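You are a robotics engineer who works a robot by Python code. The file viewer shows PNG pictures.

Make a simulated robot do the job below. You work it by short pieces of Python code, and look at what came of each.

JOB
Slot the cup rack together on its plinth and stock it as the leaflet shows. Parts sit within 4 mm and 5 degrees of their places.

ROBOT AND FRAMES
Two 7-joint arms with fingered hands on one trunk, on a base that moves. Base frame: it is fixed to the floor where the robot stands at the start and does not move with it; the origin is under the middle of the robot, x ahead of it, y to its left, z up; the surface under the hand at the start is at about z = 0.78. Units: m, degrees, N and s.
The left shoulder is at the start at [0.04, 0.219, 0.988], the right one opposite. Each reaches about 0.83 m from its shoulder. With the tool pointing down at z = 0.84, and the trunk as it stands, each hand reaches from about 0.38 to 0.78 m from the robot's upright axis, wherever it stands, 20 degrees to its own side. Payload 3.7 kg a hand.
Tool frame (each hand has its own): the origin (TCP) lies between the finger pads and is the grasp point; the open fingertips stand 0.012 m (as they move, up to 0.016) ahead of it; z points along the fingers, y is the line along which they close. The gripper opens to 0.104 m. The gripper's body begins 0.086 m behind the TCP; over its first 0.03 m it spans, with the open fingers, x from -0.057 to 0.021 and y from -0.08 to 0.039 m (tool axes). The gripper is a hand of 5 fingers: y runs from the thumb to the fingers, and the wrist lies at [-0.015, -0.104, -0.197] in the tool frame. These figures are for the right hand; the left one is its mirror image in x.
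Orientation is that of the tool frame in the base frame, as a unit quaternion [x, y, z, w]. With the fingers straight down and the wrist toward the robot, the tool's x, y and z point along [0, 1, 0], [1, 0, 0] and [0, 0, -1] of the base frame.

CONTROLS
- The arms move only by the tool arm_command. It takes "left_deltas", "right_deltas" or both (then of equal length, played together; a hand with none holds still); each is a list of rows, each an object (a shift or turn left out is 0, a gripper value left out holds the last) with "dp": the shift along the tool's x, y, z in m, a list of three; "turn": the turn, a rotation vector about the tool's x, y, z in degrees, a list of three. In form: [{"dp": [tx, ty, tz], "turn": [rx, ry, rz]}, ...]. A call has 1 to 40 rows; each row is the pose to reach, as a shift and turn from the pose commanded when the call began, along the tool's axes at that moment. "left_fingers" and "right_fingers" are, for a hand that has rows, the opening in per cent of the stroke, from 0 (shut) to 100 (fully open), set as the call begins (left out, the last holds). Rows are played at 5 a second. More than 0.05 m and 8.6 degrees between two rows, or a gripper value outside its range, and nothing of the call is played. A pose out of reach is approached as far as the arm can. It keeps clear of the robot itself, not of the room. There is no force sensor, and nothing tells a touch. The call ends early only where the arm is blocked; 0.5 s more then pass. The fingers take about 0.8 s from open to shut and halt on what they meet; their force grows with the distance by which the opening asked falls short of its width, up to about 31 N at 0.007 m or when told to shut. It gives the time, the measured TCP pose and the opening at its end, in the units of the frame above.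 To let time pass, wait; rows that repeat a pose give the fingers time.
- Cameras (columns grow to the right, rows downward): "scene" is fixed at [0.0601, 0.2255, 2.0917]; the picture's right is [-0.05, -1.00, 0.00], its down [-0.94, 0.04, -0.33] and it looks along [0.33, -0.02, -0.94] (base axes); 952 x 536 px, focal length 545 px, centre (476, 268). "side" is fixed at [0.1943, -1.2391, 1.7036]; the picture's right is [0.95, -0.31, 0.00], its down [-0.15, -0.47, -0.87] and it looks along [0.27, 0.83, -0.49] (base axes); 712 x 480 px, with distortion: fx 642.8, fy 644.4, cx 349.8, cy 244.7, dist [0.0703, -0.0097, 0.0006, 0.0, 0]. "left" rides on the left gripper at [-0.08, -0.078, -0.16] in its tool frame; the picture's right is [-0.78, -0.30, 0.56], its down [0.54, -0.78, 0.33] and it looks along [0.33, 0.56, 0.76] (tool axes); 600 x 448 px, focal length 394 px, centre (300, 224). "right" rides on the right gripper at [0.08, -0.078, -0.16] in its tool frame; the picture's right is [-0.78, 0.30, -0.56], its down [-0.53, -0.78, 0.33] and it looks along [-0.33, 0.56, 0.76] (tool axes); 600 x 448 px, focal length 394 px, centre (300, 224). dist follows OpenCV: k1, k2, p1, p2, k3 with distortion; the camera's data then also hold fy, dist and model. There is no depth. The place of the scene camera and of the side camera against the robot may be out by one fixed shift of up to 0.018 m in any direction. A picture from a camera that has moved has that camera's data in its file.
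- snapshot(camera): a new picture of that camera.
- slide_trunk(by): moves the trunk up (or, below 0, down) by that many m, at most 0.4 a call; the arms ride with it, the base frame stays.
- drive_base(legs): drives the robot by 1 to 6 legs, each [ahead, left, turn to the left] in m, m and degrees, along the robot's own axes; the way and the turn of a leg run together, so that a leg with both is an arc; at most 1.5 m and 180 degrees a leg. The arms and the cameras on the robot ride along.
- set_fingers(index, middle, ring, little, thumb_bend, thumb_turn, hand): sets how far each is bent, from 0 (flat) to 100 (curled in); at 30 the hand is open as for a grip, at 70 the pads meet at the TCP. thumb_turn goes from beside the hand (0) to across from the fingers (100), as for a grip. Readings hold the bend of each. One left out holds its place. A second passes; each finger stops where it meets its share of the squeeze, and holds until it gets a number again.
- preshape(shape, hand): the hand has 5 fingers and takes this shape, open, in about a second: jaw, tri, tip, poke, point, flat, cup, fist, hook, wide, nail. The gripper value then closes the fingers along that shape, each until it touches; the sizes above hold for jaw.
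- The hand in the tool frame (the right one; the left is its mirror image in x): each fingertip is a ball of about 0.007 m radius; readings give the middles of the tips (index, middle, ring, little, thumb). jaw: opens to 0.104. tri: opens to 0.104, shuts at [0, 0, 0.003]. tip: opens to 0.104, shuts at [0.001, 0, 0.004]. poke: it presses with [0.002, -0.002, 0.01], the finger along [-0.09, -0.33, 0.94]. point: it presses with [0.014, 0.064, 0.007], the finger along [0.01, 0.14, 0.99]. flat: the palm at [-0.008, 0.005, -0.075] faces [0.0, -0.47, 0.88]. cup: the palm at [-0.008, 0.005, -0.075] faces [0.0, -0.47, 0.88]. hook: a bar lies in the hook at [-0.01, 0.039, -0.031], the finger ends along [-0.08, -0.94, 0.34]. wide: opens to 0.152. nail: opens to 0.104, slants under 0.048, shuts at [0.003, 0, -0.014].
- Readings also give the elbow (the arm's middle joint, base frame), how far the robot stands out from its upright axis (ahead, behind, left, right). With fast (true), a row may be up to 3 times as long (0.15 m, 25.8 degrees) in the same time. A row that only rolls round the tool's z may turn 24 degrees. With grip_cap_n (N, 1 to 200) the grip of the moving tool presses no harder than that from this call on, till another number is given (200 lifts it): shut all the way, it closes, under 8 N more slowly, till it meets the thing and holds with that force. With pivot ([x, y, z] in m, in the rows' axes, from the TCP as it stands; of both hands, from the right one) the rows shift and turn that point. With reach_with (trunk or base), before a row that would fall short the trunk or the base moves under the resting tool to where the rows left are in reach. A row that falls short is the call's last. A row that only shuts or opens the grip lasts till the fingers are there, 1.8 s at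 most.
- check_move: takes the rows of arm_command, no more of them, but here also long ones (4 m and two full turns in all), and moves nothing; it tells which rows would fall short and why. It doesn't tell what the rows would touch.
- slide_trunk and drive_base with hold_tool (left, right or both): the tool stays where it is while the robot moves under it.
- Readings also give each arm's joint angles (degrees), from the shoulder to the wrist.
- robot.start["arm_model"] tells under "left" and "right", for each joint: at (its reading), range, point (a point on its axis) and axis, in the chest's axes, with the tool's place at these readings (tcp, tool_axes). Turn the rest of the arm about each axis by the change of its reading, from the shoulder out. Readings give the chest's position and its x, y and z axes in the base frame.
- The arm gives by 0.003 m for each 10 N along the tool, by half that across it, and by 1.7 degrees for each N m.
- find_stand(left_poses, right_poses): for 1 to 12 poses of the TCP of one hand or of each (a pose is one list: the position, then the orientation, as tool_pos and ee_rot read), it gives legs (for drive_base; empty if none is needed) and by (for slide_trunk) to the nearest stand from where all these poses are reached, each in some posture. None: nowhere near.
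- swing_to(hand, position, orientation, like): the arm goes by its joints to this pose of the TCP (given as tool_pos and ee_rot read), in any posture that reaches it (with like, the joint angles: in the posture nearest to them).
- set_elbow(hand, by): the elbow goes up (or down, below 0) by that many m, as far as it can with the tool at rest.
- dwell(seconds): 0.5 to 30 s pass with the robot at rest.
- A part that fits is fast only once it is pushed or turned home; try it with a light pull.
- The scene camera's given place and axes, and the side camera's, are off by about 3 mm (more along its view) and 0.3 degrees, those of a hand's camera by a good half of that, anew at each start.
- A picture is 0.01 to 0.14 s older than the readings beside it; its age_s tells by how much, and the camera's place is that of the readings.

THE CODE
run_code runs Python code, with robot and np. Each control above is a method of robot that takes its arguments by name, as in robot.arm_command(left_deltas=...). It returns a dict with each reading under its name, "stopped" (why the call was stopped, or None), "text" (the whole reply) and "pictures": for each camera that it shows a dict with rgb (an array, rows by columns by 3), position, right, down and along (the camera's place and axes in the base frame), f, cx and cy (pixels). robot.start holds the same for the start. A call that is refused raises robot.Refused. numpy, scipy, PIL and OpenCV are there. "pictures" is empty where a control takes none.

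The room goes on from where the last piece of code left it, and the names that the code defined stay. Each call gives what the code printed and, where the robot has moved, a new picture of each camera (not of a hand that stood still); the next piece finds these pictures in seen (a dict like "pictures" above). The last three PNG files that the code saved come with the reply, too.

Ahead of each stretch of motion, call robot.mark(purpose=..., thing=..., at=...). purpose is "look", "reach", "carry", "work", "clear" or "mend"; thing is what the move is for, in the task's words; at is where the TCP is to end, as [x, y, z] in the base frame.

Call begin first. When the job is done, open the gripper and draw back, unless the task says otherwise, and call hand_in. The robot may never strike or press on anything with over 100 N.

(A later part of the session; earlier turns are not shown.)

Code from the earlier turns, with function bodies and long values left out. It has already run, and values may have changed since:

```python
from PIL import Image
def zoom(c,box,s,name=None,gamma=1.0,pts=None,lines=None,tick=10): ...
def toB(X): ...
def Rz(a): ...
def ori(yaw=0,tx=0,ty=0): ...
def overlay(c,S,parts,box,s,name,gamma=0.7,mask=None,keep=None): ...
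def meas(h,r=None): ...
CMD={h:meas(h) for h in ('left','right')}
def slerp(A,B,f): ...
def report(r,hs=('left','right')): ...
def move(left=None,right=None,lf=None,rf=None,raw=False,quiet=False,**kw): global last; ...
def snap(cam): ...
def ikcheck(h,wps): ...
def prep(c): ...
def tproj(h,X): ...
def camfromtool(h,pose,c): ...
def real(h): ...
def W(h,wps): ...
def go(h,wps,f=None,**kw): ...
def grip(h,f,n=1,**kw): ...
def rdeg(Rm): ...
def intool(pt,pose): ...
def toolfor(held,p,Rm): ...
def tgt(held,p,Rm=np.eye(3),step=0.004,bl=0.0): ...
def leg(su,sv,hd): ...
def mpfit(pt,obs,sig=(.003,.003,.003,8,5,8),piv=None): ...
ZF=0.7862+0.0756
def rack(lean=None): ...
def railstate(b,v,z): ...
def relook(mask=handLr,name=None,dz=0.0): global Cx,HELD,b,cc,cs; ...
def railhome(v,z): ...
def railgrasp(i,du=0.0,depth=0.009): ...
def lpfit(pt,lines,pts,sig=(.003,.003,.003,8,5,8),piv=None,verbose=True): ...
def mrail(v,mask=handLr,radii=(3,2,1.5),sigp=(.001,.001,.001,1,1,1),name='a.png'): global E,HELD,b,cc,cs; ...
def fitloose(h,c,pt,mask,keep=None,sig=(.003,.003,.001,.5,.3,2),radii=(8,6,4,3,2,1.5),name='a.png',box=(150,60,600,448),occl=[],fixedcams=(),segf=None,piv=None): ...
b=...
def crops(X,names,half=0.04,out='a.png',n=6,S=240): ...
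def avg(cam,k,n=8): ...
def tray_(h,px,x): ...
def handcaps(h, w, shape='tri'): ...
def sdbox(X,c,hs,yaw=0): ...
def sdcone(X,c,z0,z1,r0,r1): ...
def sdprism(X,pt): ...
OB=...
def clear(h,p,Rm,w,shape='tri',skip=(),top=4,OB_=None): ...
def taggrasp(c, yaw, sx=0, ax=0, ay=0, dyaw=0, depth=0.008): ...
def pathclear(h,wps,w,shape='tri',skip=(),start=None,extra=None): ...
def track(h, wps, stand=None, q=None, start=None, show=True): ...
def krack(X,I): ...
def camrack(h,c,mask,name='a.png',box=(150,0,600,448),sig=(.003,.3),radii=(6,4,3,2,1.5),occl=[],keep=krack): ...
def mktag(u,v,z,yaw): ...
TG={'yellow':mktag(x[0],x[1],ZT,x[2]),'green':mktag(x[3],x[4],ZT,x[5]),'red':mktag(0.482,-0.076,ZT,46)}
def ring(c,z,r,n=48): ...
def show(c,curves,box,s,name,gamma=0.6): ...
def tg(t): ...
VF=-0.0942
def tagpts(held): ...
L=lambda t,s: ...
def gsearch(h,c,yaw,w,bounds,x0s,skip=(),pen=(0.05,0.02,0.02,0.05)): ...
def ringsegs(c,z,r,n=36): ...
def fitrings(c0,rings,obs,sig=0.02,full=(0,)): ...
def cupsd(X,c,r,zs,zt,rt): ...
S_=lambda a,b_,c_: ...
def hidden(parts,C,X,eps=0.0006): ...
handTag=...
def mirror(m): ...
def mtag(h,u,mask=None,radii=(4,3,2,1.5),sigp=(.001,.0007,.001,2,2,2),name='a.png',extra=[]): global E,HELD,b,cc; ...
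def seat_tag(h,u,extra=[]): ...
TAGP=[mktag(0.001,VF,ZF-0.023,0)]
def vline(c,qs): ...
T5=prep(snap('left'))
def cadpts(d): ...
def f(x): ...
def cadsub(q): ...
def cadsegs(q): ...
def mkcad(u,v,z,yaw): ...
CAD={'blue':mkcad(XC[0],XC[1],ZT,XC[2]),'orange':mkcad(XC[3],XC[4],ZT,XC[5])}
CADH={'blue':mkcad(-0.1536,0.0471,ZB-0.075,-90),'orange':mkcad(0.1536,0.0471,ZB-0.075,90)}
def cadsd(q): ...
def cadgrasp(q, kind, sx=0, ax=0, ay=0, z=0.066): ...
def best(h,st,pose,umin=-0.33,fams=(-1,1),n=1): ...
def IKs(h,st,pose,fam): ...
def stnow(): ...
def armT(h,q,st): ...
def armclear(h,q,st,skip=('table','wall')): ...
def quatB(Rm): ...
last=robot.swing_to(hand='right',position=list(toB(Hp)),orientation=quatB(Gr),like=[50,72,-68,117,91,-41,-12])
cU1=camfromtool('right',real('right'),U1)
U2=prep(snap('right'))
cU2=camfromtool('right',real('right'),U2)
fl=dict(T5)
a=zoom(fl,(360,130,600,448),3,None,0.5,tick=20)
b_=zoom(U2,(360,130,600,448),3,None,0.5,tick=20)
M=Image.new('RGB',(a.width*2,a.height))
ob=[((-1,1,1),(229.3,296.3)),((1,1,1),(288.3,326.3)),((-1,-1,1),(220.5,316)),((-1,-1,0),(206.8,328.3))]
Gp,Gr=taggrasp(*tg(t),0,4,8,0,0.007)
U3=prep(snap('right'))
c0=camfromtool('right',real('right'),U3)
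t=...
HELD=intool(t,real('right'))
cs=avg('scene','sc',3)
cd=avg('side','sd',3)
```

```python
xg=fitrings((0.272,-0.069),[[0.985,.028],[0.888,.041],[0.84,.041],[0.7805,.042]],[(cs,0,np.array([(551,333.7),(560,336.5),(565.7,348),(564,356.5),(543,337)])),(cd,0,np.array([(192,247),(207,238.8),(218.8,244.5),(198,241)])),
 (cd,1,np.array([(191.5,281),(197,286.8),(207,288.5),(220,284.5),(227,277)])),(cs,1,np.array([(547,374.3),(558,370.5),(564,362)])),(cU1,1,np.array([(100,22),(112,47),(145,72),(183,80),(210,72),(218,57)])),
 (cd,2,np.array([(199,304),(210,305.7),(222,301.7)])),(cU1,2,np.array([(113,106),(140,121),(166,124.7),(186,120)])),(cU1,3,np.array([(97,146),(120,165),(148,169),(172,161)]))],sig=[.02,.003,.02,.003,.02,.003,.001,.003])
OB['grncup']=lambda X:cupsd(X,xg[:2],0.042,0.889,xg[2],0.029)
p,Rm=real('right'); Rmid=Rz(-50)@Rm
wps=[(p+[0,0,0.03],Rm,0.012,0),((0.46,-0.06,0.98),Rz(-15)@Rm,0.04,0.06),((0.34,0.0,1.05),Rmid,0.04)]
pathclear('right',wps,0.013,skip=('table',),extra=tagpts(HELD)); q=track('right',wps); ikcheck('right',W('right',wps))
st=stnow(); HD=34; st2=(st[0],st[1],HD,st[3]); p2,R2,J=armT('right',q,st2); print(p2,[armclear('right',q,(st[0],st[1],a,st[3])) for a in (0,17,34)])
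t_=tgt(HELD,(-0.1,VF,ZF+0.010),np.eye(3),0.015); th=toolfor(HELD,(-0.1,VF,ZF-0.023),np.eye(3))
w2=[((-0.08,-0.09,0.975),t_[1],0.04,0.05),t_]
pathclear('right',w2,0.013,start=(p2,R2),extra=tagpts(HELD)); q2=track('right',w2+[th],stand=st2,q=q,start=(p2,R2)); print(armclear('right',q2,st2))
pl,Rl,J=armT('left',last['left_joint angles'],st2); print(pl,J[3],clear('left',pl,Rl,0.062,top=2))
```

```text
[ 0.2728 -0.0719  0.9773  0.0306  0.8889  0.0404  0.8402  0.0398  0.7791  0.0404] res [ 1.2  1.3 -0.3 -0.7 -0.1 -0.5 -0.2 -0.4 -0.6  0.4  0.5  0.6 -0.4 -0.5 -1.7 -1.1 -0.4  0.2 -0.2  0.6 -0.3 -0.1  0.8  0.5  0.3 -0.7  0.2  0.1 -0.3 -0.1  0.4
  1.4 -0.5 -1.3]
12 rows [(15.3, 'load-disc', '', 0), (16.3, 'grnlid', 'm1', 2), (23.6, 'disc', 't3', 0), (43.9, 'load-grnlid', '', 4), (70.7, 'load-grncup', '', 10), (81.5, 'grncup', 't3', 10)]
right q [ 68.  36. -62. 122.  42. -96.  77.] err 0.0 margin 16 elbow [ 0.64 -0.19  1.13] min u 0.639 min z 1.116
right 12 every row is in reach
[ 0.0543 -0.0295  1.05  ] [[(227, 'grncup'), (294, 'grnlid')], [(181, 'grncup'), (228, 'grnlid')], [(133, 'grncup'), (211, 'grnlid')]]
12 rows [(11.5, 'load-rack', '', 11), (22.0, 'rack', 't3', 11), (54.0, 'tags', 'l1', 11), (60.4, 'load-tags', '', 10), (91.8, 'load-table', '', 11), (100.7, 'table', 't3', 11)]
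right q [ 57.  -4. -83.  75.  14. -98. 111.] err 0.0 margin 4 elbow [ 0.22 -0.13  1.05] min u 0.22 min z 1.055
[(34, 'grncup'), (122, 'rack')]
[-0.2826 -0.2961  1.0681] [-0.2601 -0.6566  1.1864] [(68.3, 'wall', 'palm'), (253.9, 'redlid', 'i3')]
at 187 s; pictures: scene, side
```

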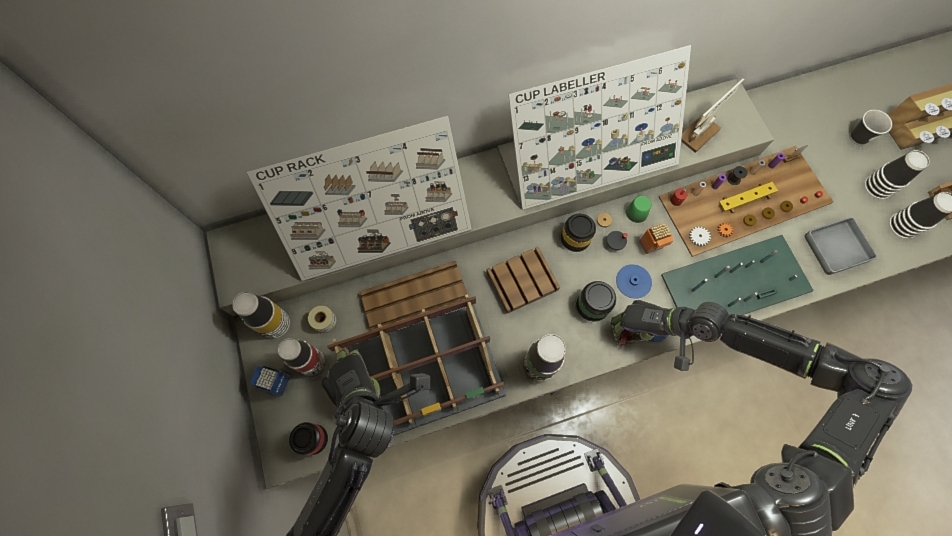

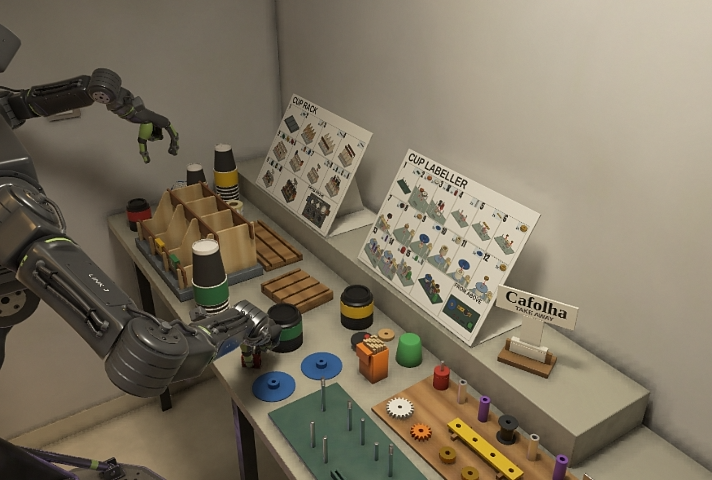

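```python
robot.mark(purpose='carry',thing='red tag',at=list(toB(th[0])))
go('right',wps)
def drive(su,sv,hd,hold=None,legs=None):
    global last
    s0=stnow(); kw={} if hold is None else dict(hold_tool=hold)
    last=robot.drive_base(legs=legs or [leg(su,sv,hd)],**kw); print(last['stopped'],np.round(stnow(),4))
    for h in ('left','right'): CMD[h]=meas(h)
    report(last)
drive(st[0],st[1],HD)
print(last['right_gripper_width'])
```

```text
rows 12
t 190.9 stopped None
right p [0.3399 0.0016 1.0491] err mm [-0.1  1.6 -0.9] deg [ 0.09 -0.12  0.13] w 0.0091 bend [66.0, 67.0, 100.0, 100.0, 66.0, 100.0] q [ 69.  37. -62. 122.  42. -96.  77.] elb [ 0.64 -0.19  1.13]
None [ 0.2457 -0.4796 33.95    0.2337]
t 193.1 stopped None
left p [-0.2837 -0.2948  1.0661] err mm [0. 0. 0.] deg [0. 0. 0.] w 0.062 bend [46.0, 46.0, 95.0, 96.0, 46.0, 100.0] q [ 61.  74. -48. 124.  59. -87.  59.] elb [-0.26 -0.66  1.18]
right p [ 0.0563 -0.0286  1.0499] err mm [0. 0. 0.] deg [0. 0. 0.] w 0.011 bend [68.0, 67.0, 100.0, 100.0, 66.0, 100.0] q [ 69.  37. -62. 122.  42. -96.  77.] elb [ 0.41 -0.02  1.13]
0.011
at 193 s; pictures: scene, right, left, side
```

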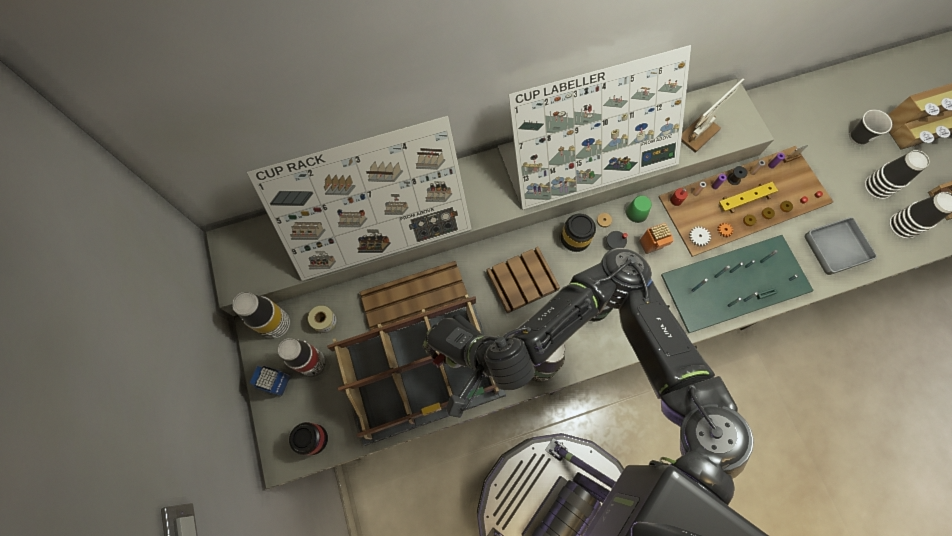

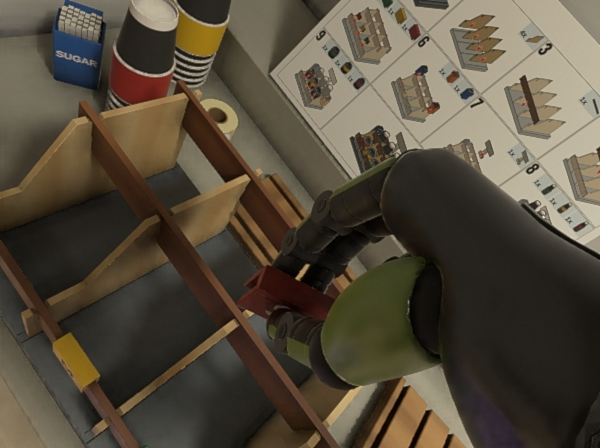

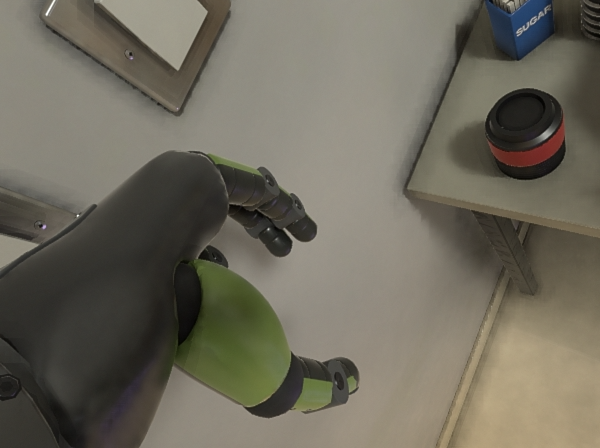

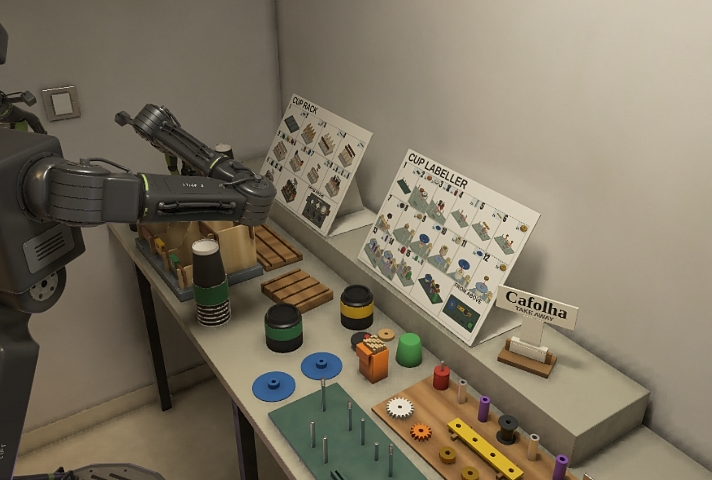

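```python
U4=prep(snap('right')); mR=mirror(handTag)+[[(225,250),(345,250),(345,340),(225,340)],[(375,140),(600,140),(600,448),(330,448)]]
cU4=camrack('right',U4,mR,name='a.png',box=(0,0,450,448),sig=(.004,.4),radii=(8,6,4,3,2,1.5),occl=TAGP)
w2=[((-0.075,-0.09,0.975),t_[1],0.04,0.05),t_]
pathclear('right',w2,0.013,extra=tagpts(HELD)); q2=track('right',w2+[th]); print(armclear('right',q2,stnow()))
if ikcheck('right',W('right',w2+[th])):
    go('right',w2)
    handTagR=[[(600,240),(440,140),(385,148),(310,190),(280,232),(270,262),(337,294),(324,320),(300,312),(283,305),(268,311),(262,325),(265,342),(273,356),(310,378),(335,392),(440,365),(480,448),(600,448)]]
    mtag('right',-0.1,mask=handTagR,radii=(6,4,3,2,1.5),extra=TAGP,name='b.png')
```

```text
n,med [(1264, 0.2)]
[ 0.9  1.4 -2.8] [-0.05 -0.17 -0.02] sd [0.3 0.2 0.1]
off right [ 1.5  1.3 -2.9] [-0.05 -0.17 -0.02]
12 rows [(11.5, 'load-rack', '', 11), (22.0, 'rack', 't3', 11), (54.0, 'tags', 'l1', 11), (59.8, 'load-tags', '', 10), (91.8, 'load-table', '', 11), (100.7, 'table', 't3', 11)]
right q [ 58.  -4. -83.  75.  15. -98. 112.] err 0.0 margin 4 elbow [ 0.22 -0.12  1.05] min u 0.22 min z 1.054
[(34, 'grncup'), (121, 'rack')]
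right 13 every row is in reach
rows 12
t 195.8 stopped None
right p [-0.0995 -0.0965  0.8945] err mm [ 2.2 -1.3 -1.2] deg [ 0.25  0.11 -0.1 ] w 0.0111 bend [68.0, 67.0, 100.0, 100.0, 66.0, 100.0] q [  67.   -3.  -89.   80.   26. -100.  117.] elb [ 0.21 -0.1   1.1 ]
n,med [(1296, 0.31)]
slip [ 0.  -0.8  0.8] [1.2  2.27 0.82] sd cam [0.1 0.1 0.1] sd rot [0.35 0.4  0.39] lean [0.21 0.34 0.39 0.  ]
off right [ 2.9  1.5 -3.1] [0.06 0.03 0.08]
tag from home [ 0.7 -0.1 33.6] [1.31 2.47 0.91]
at 196 s; pictures: scene, right, side, a.png, b.png
```

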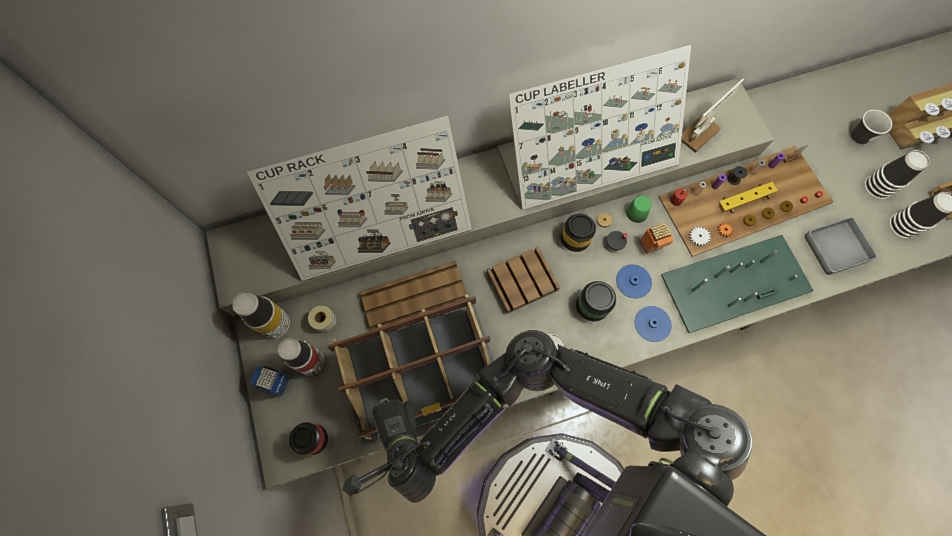

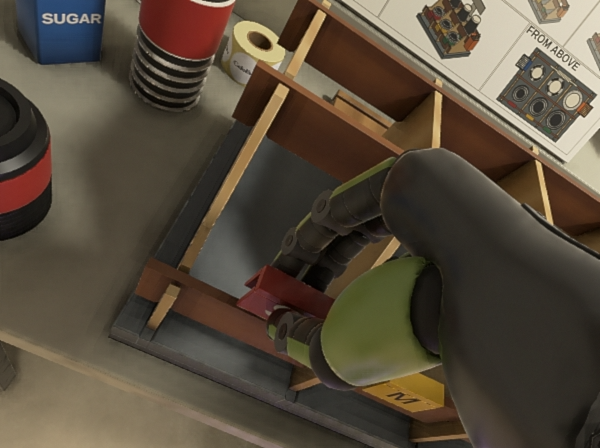

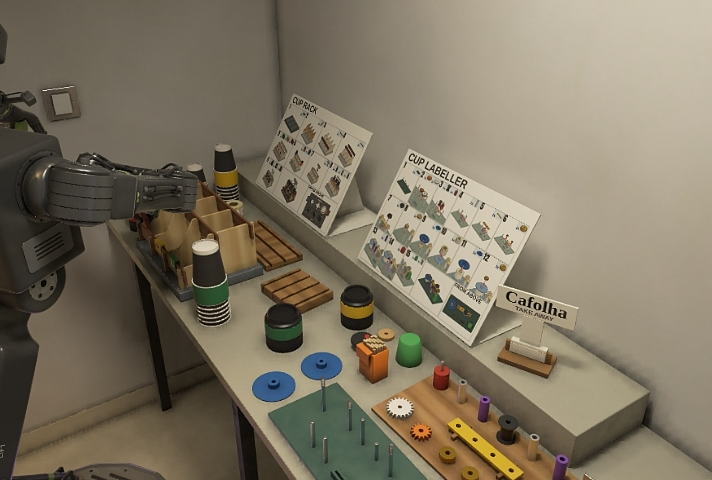

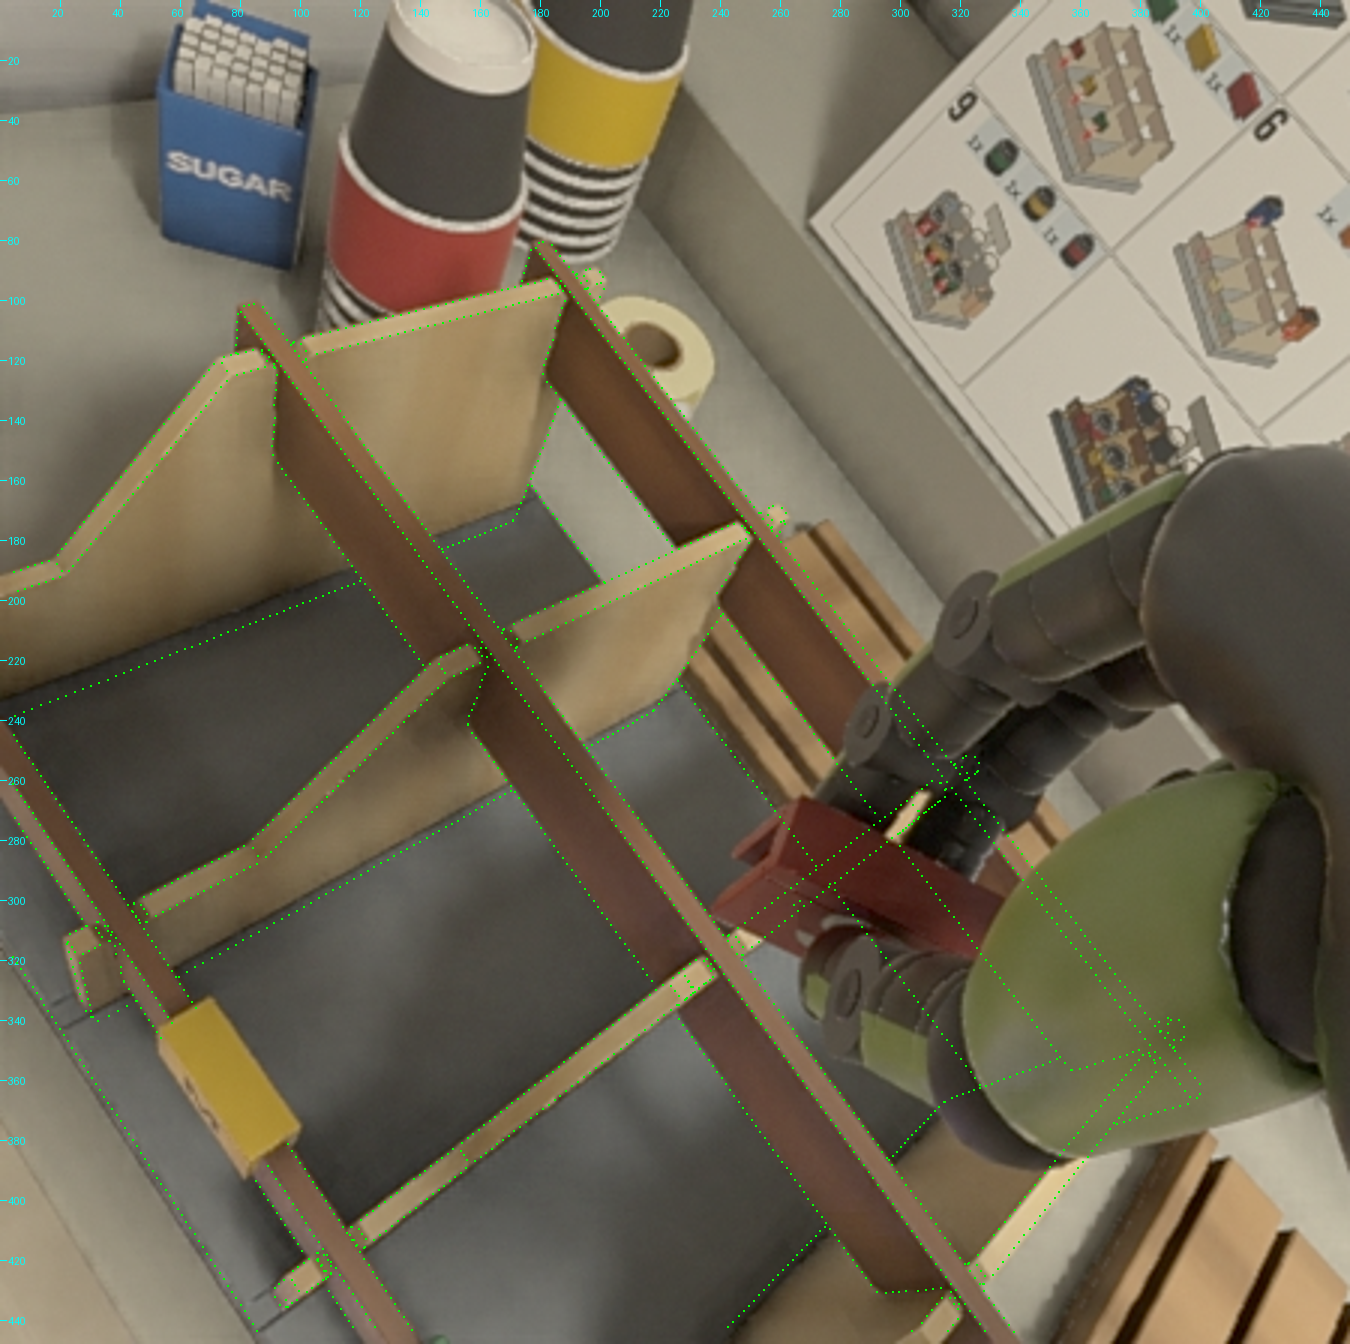

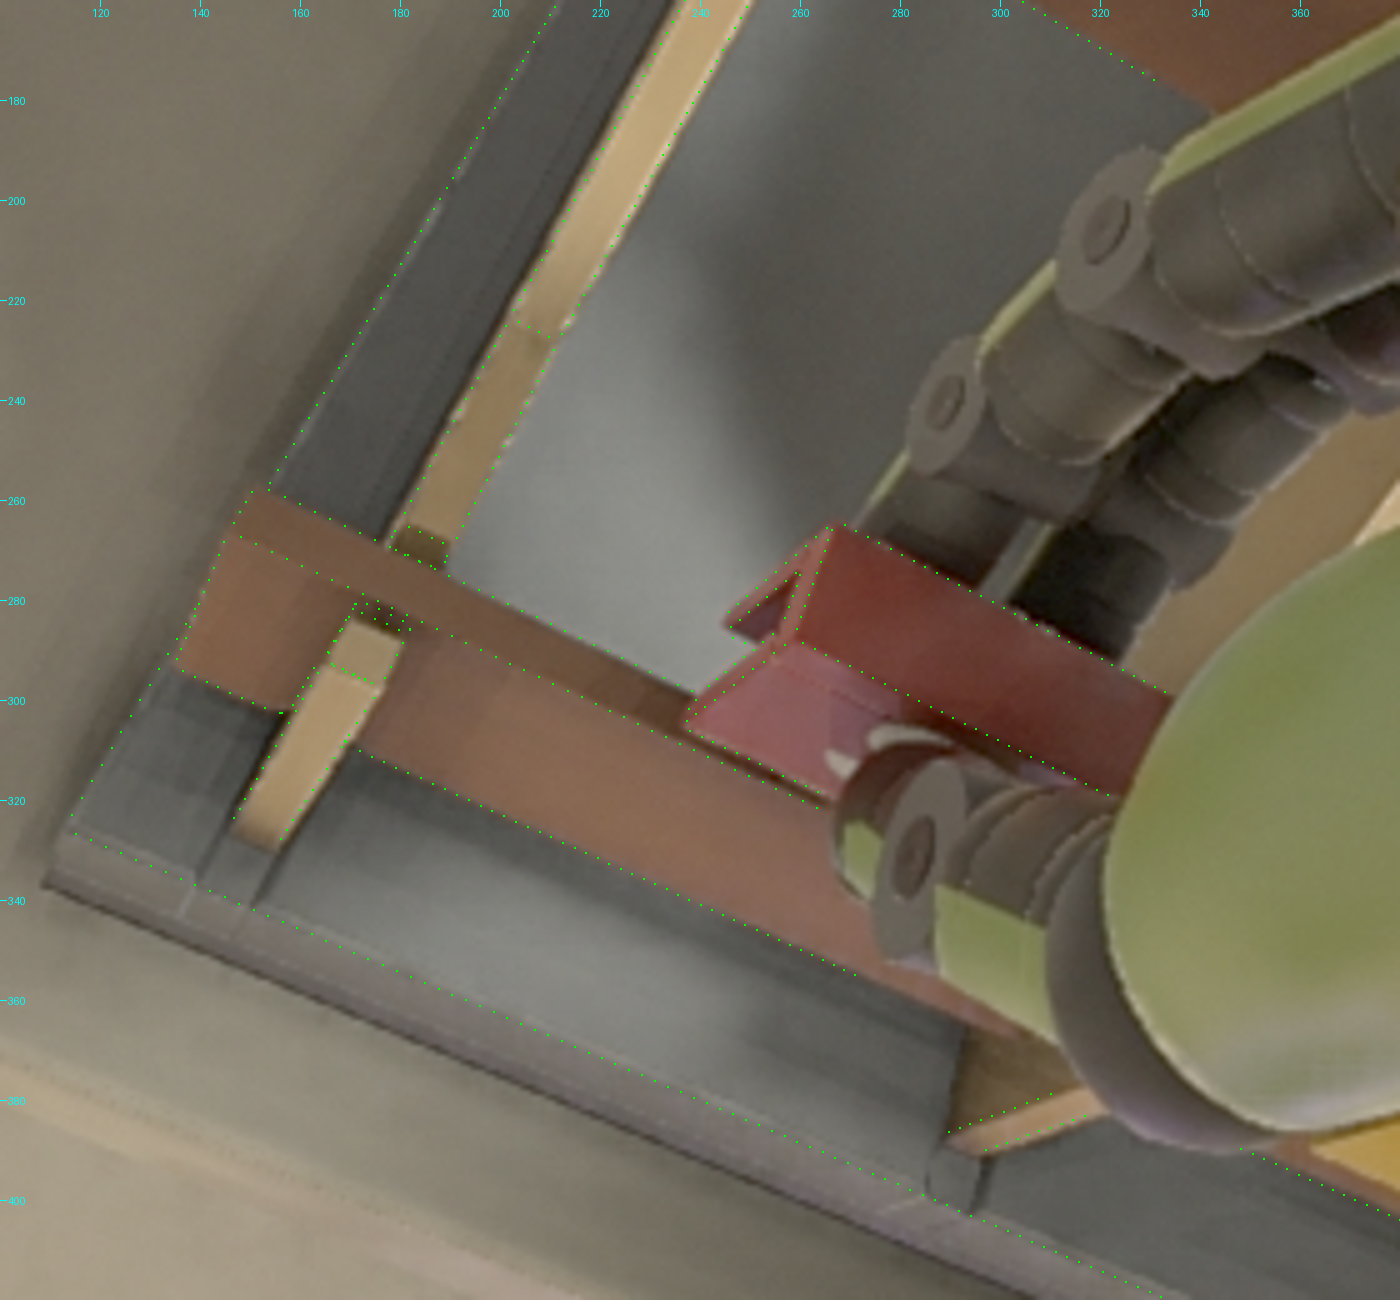

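```python
def seat_tag(h,u,extra=[],mask=None):
    go(h,[tgt(HELD,(u,VF,ZF+0.003),np.eye(3),0.004),tgt(HELD,(u,VF,ZF-0.008),np.eye(3),0.004)])
    mtag(h,u,name=None,extra=extra,mask=mask)
    e=(b['p']-[u,VF,ZF-0.008])*1000
    if abs(e[1])<1.6 and e[2]<2.5:
        p,Rm=CMD[h]; dz=b['p'][2]-(ZF-0.0232)
        move(**{h:[(p+[-e[0]/1000,0,-dz],Rm,0.005)]}); mtag(h,u,extra=extra,mask=mask)
    else: mtag(h,u,extra=extra,mask=mask); print('NOT IN')
seat_tag('right',-0.1,extra=TAGP,mask=handTagR)
```

```text
rows 5
t 197.8 stopped None
right p [-0.1015 -0.094   0.8761] err mm [ 1.7  0.6 -1.1] deg [ 0.36 -0.1   0.11] w 0.008 bend [67.0, 67.0, 100.0, 100.0, 67.0, 100.0] q [ 66.  -5. -89.  75.  26. -99. 116.] elb [ 0.21 -0.11  1.09]
n,med [(1251, 0.33)]
slip [-0.4 -0.1  0.5] [ 1.56  2.19 -0.64] sd cam [0.1 0.1 0.1] sd rot [0.4  0.42 0.42] lean [0.29 0.31 0.37 0.  ]
off right [ 2.7  1.3 -3.6] [ 0.12 -0.07  0.25]
tag from home [-1.1  0.2 15.1] [ 1.62  2.09 -0.47]
rows 4
t 198.9 stopped None
right p [-0.101  -0.0949  0.8606] err mm [ 1.2 -0.3 -1.2] deg [ 0.36 -0.1   0.11] w 0.0079 bend [67.0, 67.0, 100.0, 100.0, 67.0, 100.0] q [ 64.  -5. -90.  74.  25. -97. 116.] elb [ 0.21 -0.11  1.08]
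n,med [(1378, 0.31)]
slip [-0.1 -0.2  0.5] [-0.22  0.19  0.81] sd cam [0.1 0.1 0.1] sd rot [0.35 0.57 0.49] lean [0.32 0.32 0.24 0.  ]
off right [ 2.8  1.4 -2.4] [ 0.18 -0.03  0.28]
tag from home [-0.1  0.   1.5] [1.44 2.34 0.37]
at 199 s; pictures: scene, right, side, a.png
```

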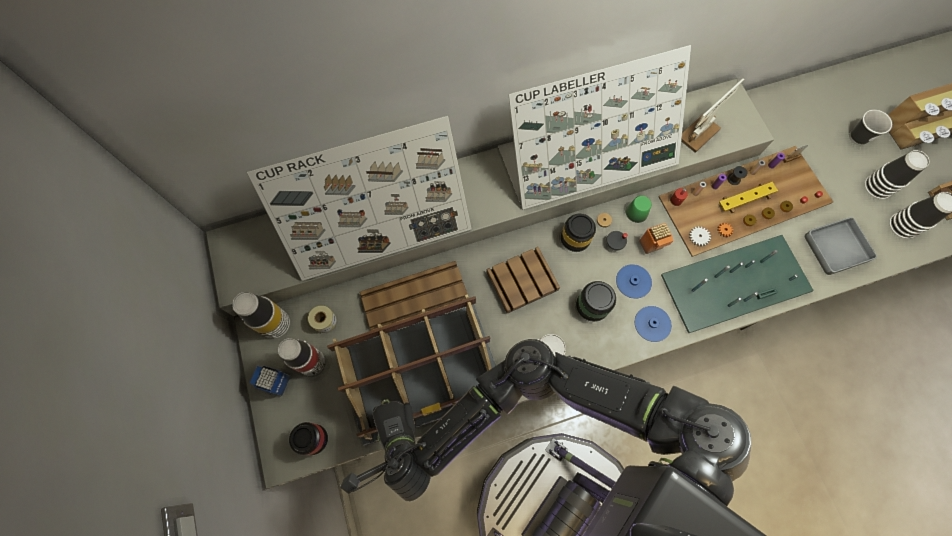

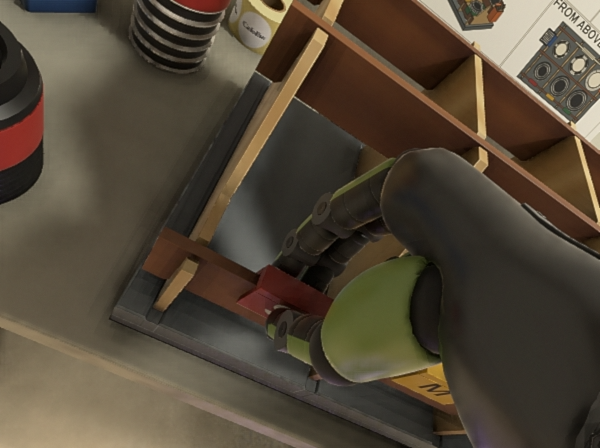

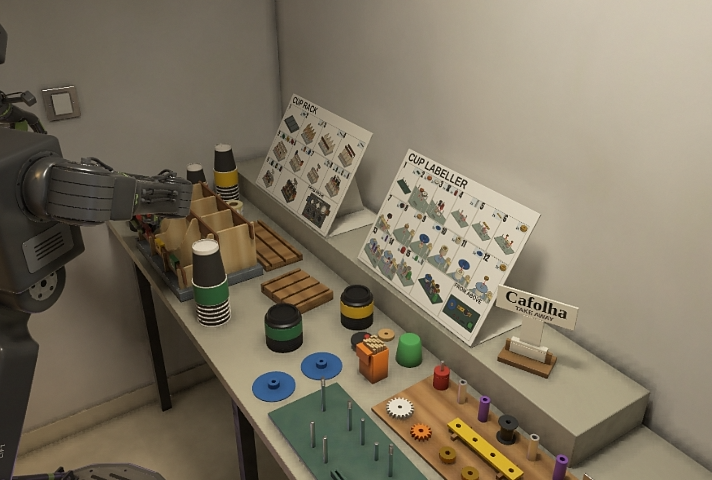

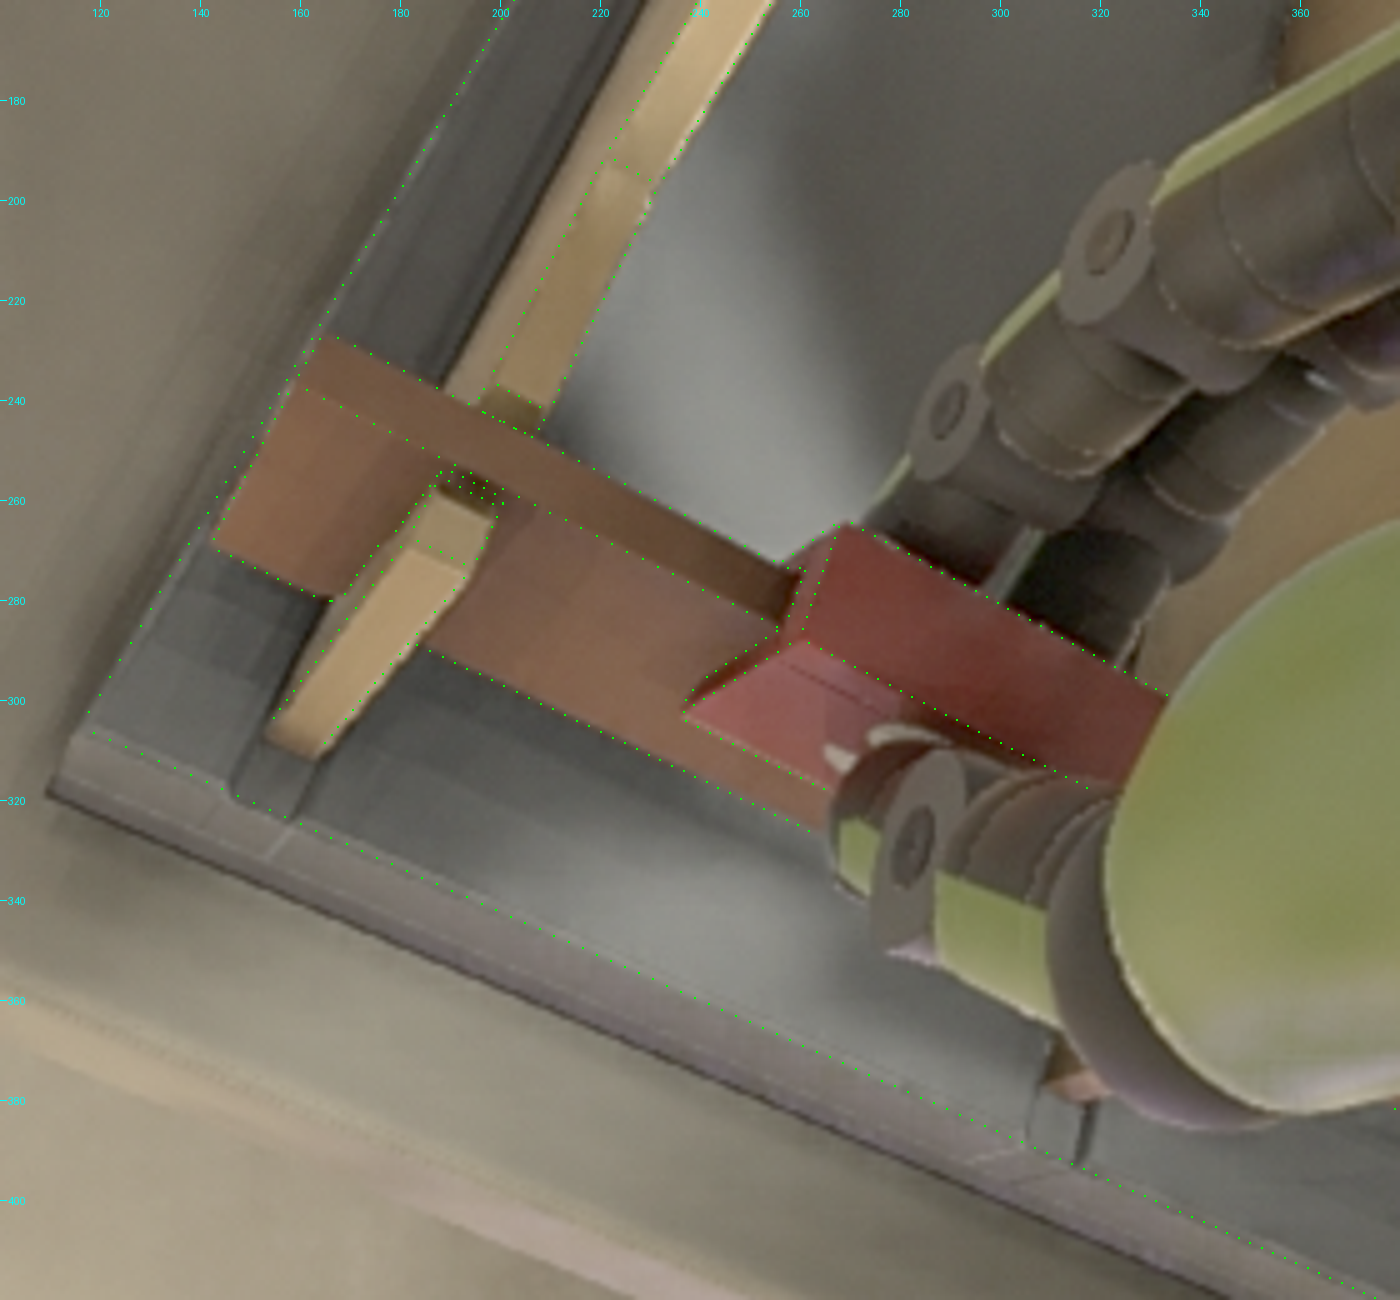

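```python
TAGP.append(mktag(-0.1,VF,ZF-0.023,0)); LEAN=np.zeros(4)
p,Rm=real('right'); PKR=(np.array([0.2,0.033,1.12]),ori(44))
wps=[(p+[0,0,0.05],Rm,0.02,0.03),((-0.02,-0.06,1.02),slerp(Rm,PKR[1],.4),0.04,0.06),(PKR[0],PKR[1],0.04)]
pathclear('right',wps,0.025); q=track('right',wps); assert ikcheck('right',W('right',wps))
robot.mark(purpose='clear',thing='red tag',at=list(toB(PKR[0])))
grip('right',25,1); go('right',wps)
Bp=cadgrasp(CAD['blue'],0,0,4,4)
robot.mark(purpose='reach',thing='blue caddy',at=list(toB(Bp[0])))
drive(0.225,-0.455,0)
```

```text
14 rows [(4.9, 'tags', 't3', 0), (8.5, 'rack', 't3', 0), (75.4, 'table', 't3', 0), (132.7, 'redlid', 'i2', 0), (145.6, 'grncup', 't3', 11), (178.2, 'redcup', 'i1', 0)]
right q [ 83.  65. -62. 122.  73. -84.  44.] err 0.0 margin 11 elbow [ 0.56 -0.04  1.21] min u 0.21 min z 1.089
right 14 every row is in reach
rows 1
t 200.4 stopped None
right p [-0.1012 -0.0954  0.8608] err mm [ 0.9 -0.7 -1. ] deg [ 0.29 -0.    0.12] w 0.0249 bend [60.0, 60.0, 96.0, 96.0, 61.0, 100.0] q [ 64.  -5. -90.  74.  25. -97. 116.] elb [ 0.21 -0.11  1.08]
rows 14
t 204.2 stopped None
right p [0.1983 0.0314 1.1219] err mm [ 1.2 -0.2 -0.5] deg [ 0.08  0.03 -0.03] w 0.0246 bend [60.0, 60.0, 95.0, 96.0, 61.0, 100.0] q [ 86.  66. -64. 123.  74. -83.  45.] elb [ 0.56 -0.05  1.22]
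None [ 0.2233 -0.4537  0.05    0.2351]
t 206.6 stopped None
left p [-0.1111 -0.0059  1.066 ] err mm [0. 0. 0.] deg [0. 0. 0.] w 0.062 bend [46.0, 46.0, 95.0, 96.0, 46.0, 100.0] q [ 60.  74. -47. 124.  59. -87.  58.] elb [-0.29 -0.32  1.18]
right p [ 0.4708 -0.0039  1.1209] err mm [0. 0. 0.] deg [0. 0. 0.] w 0.0246 bend [60.0, 60.0, 95.0, 96.0, 61.0, 100.0] q [ 86.  66. -64. 123.  74. -83.  45.] elb [ 0.73 -0.27  1.22]
at 207 s; pictures: scene, right, left, side
```

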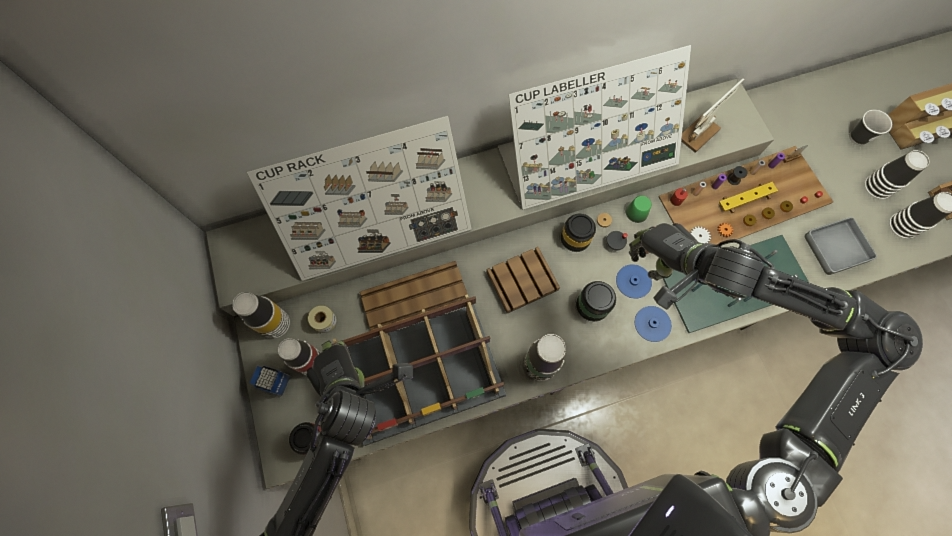

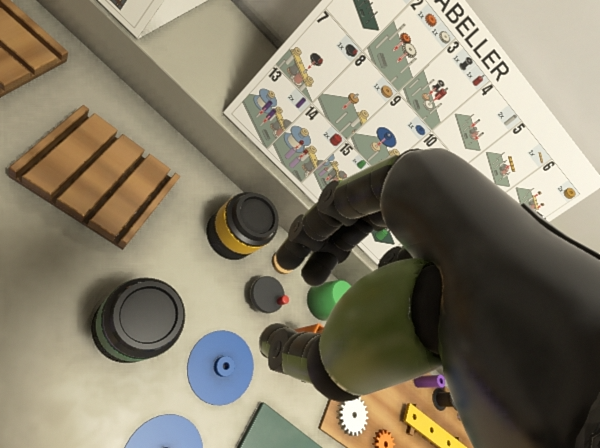

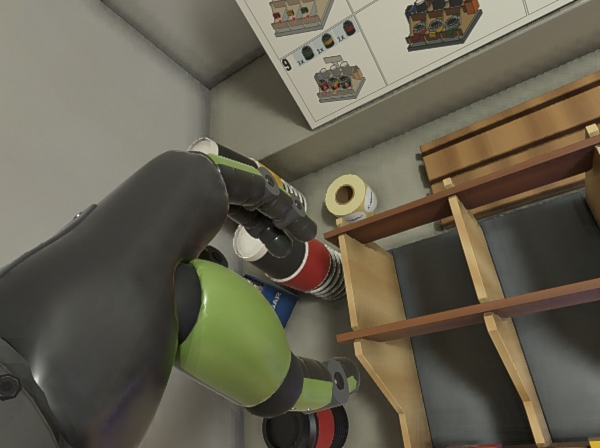

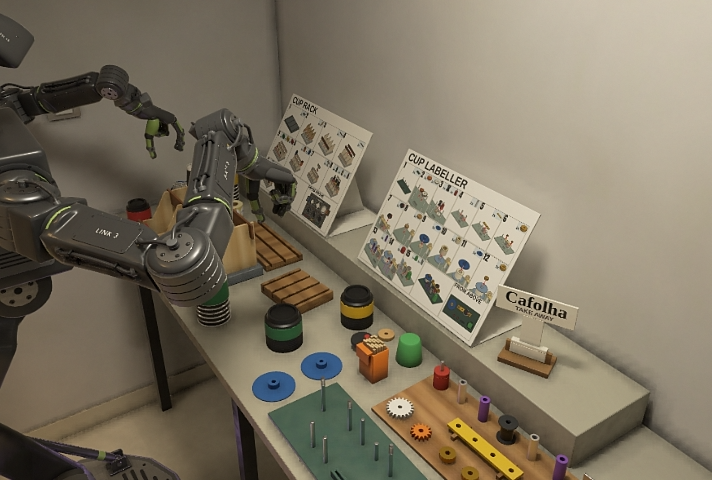

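```python
hand60=[[(0,250),(150,140),(215,135),(270,160),(312,205),(322,235),(295,262),(240,265),(290,340),(330,352),(355,355),(365,380),(350,408),(260,422),(175,365),(140,448),(0,448)]]
V1=prep(snap('left')); cV1=camrack('left',V1,hand60,name=None,sig=(.004,.4),radii=(8,6,4,3,2,1.5),occl=TAGP)
p,Rm=real('left'); Gp,Gr=Bp
wps=[((-0.27,0.05,1.02),slerp(Rm,Gr,.75),0.04,0.05),(Gp+[0.003,-0.002,0.075],Gr,0.025)]
pathclear('left',wps+[(Gp,Gr,0.01)],0.064); q=track('left',wps+[(Gp,Gr)]); ikcheck('left',W('left',wps+[(Gp,Gr)]))
def cadload(held): return np.array([[a,b_,c_] for a in (-.0245,0,.0245) for b_ in (-.04,-.02,0) for c_ in (0,.025,.05,.075)]+[[a,.01,c_] for a in (-.02,.02) for c_ in (.052,.08)])@held['R'].T+held['p']
Hh=intool(CAD['blue'],Bp); hp=CADH['blue']['p']; hR=CADH['blue']['R']
t_=tgt(Hh,hp+[-0.005,0,0.033],hR,0.015)
w2=[(Gp+[0,0,0.03],Gr,0.012,0),(Gp+[0.006,-0.01,0.13],Gr,0.035,0.04),((-0.27,0.04,1.03),Rz(-65)@Gr,0.04,0.05),(t_[0]+[-0.004,0,0.07],t_[1],0.03,0.02),t_]
pathclear('left',w2,0.05,skip=('blue','table'),start=Bp,extra=cadload(Hh)); track('left',w2+[toolfor(Hh,hp,hR)],q=q,start=Bp)
```

```text
n,med [(1129, 0.15)]
[-0.8  1.6 -1.6] [-0.31 -0.26 -0.21] sd [0.3 0.2 0.1]
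off left [ 2.2 -0.5  2.4] [-0.08 -0.02  0.12]
19 rows [(-1.2, 'blue', 'r1', 18), (16.8, 'redcup', 't1', 18), (17.4, 'wall', 'm1', 18), (51.7, 'table', 't3', 18), (57.4, 'rack', 'cam', 18), (72.8, 'yelcup', 'i1', 17)]
left q [ 48.  56. -58.  67.  30. -64.  73.] err 0.0 margin 22 elbow [-0.25 -0.27  1.1 ] min u -0.295 min z 1.104
left 13 every row is in reach
28 rows [(5.6, 'load-rack', '', 27), (15.0, 'rack', 'i3', 27), (18.6, 'redcup', 't1', 0), (20.7, 'wall', 'm1', 0), (22.1, 'load-redcup', '', 4), (40.8, 'load-wall', '', 0)]
left q [ 57.  54. -50.  56. 110. -89. -97.] err 0.0 margin 18 elbow [-0.24 -0.24  1.13] min u -0.307 min z 1.109
at 207 s; pictures: scene, side
```

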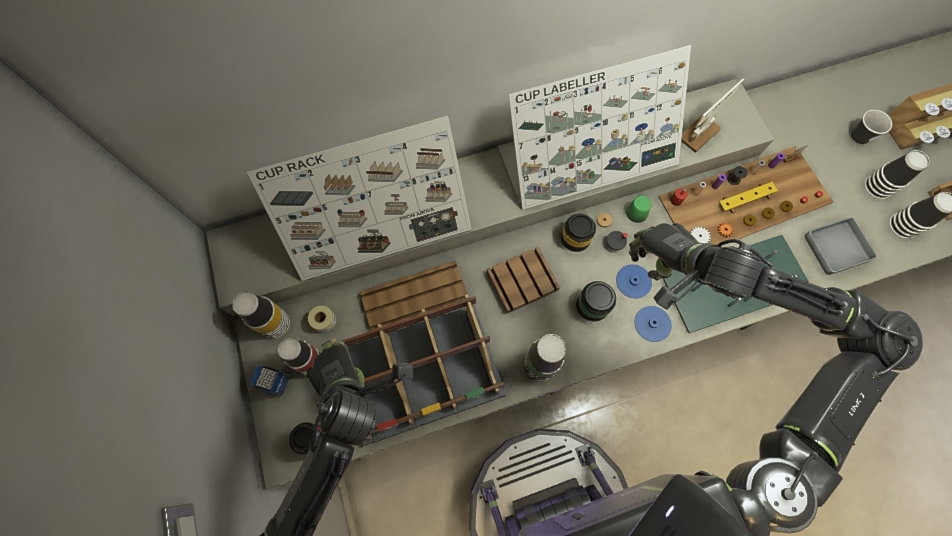

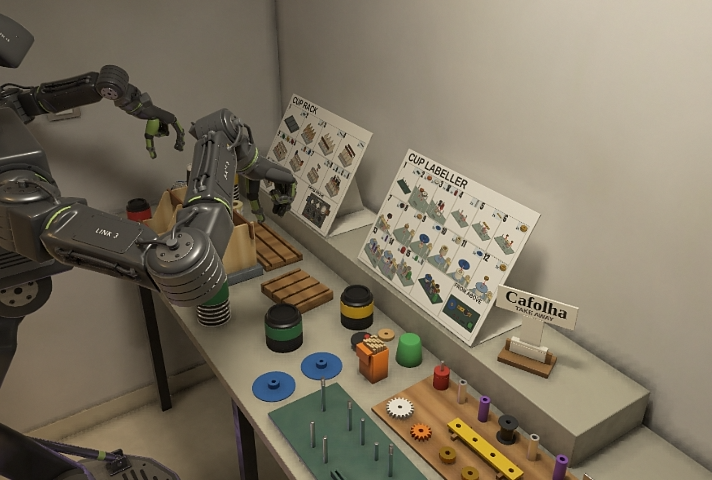

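```python
Bp=cadgrasp(CAD['blue'],0,-0.002,2,7,0.069); Gp,Gr=Bp
print(clear('left',Gp,Gr,0.064),clear('left',Gp,Gr,0.05),clear('left',*cadgrasp(CADH['blue'],0,-0.002,2,7,0.069),0.064,skip=('blue',)))
wps=[((-0.27,0.05,1.02),slerp(Rm,Gr,.75),0.04,0.05),(Gp+[0.003,-0.002,0.075],Gr,0.025)]
go('left',wps,f=62)
V2=prep(snap('left')); c0=camfromtool('left',real('left'),V2); q_=CAD['blue']
overlay(c0,cadsegs(q_),cadsub(q_),(240,180,480,448),5,'a.png',0.6,mask=hand60)
```

```text
[(1.6, 'blue', 'r1'), (16.2, 'wall', 'm1'), (17.4, 'redcup', 't1'), (56.1, 'table', 't3')] [(-0.4, 'blue', 'm3'), (18.1, 'redcup', 't1'), (19.5, 'wall', 'm1'), (56.4, 'table', 't3')] [(10.3, 'rack', 'm3'), (36.7, 'redcup', 't2'), (89.9, 'wall', 'wrist'), (106.2, 'redlid', 't3')]
rows 11
t 209.2 stopped None
left p [-0.3338  0.087   0.92  ] err mm [-0.6  0.1 -1.1] deg [-0.09 -0.34  0.01] w 0.0651 bend [45.0, 45.0, 95.0, 96.0, 45.0, 99.0] q [ 55.  60. -55.  72.  35. -76.  64.] elb [-0.26 -0.26  1.13]
at 209 s; pictures: scene, left, side, a.png
```

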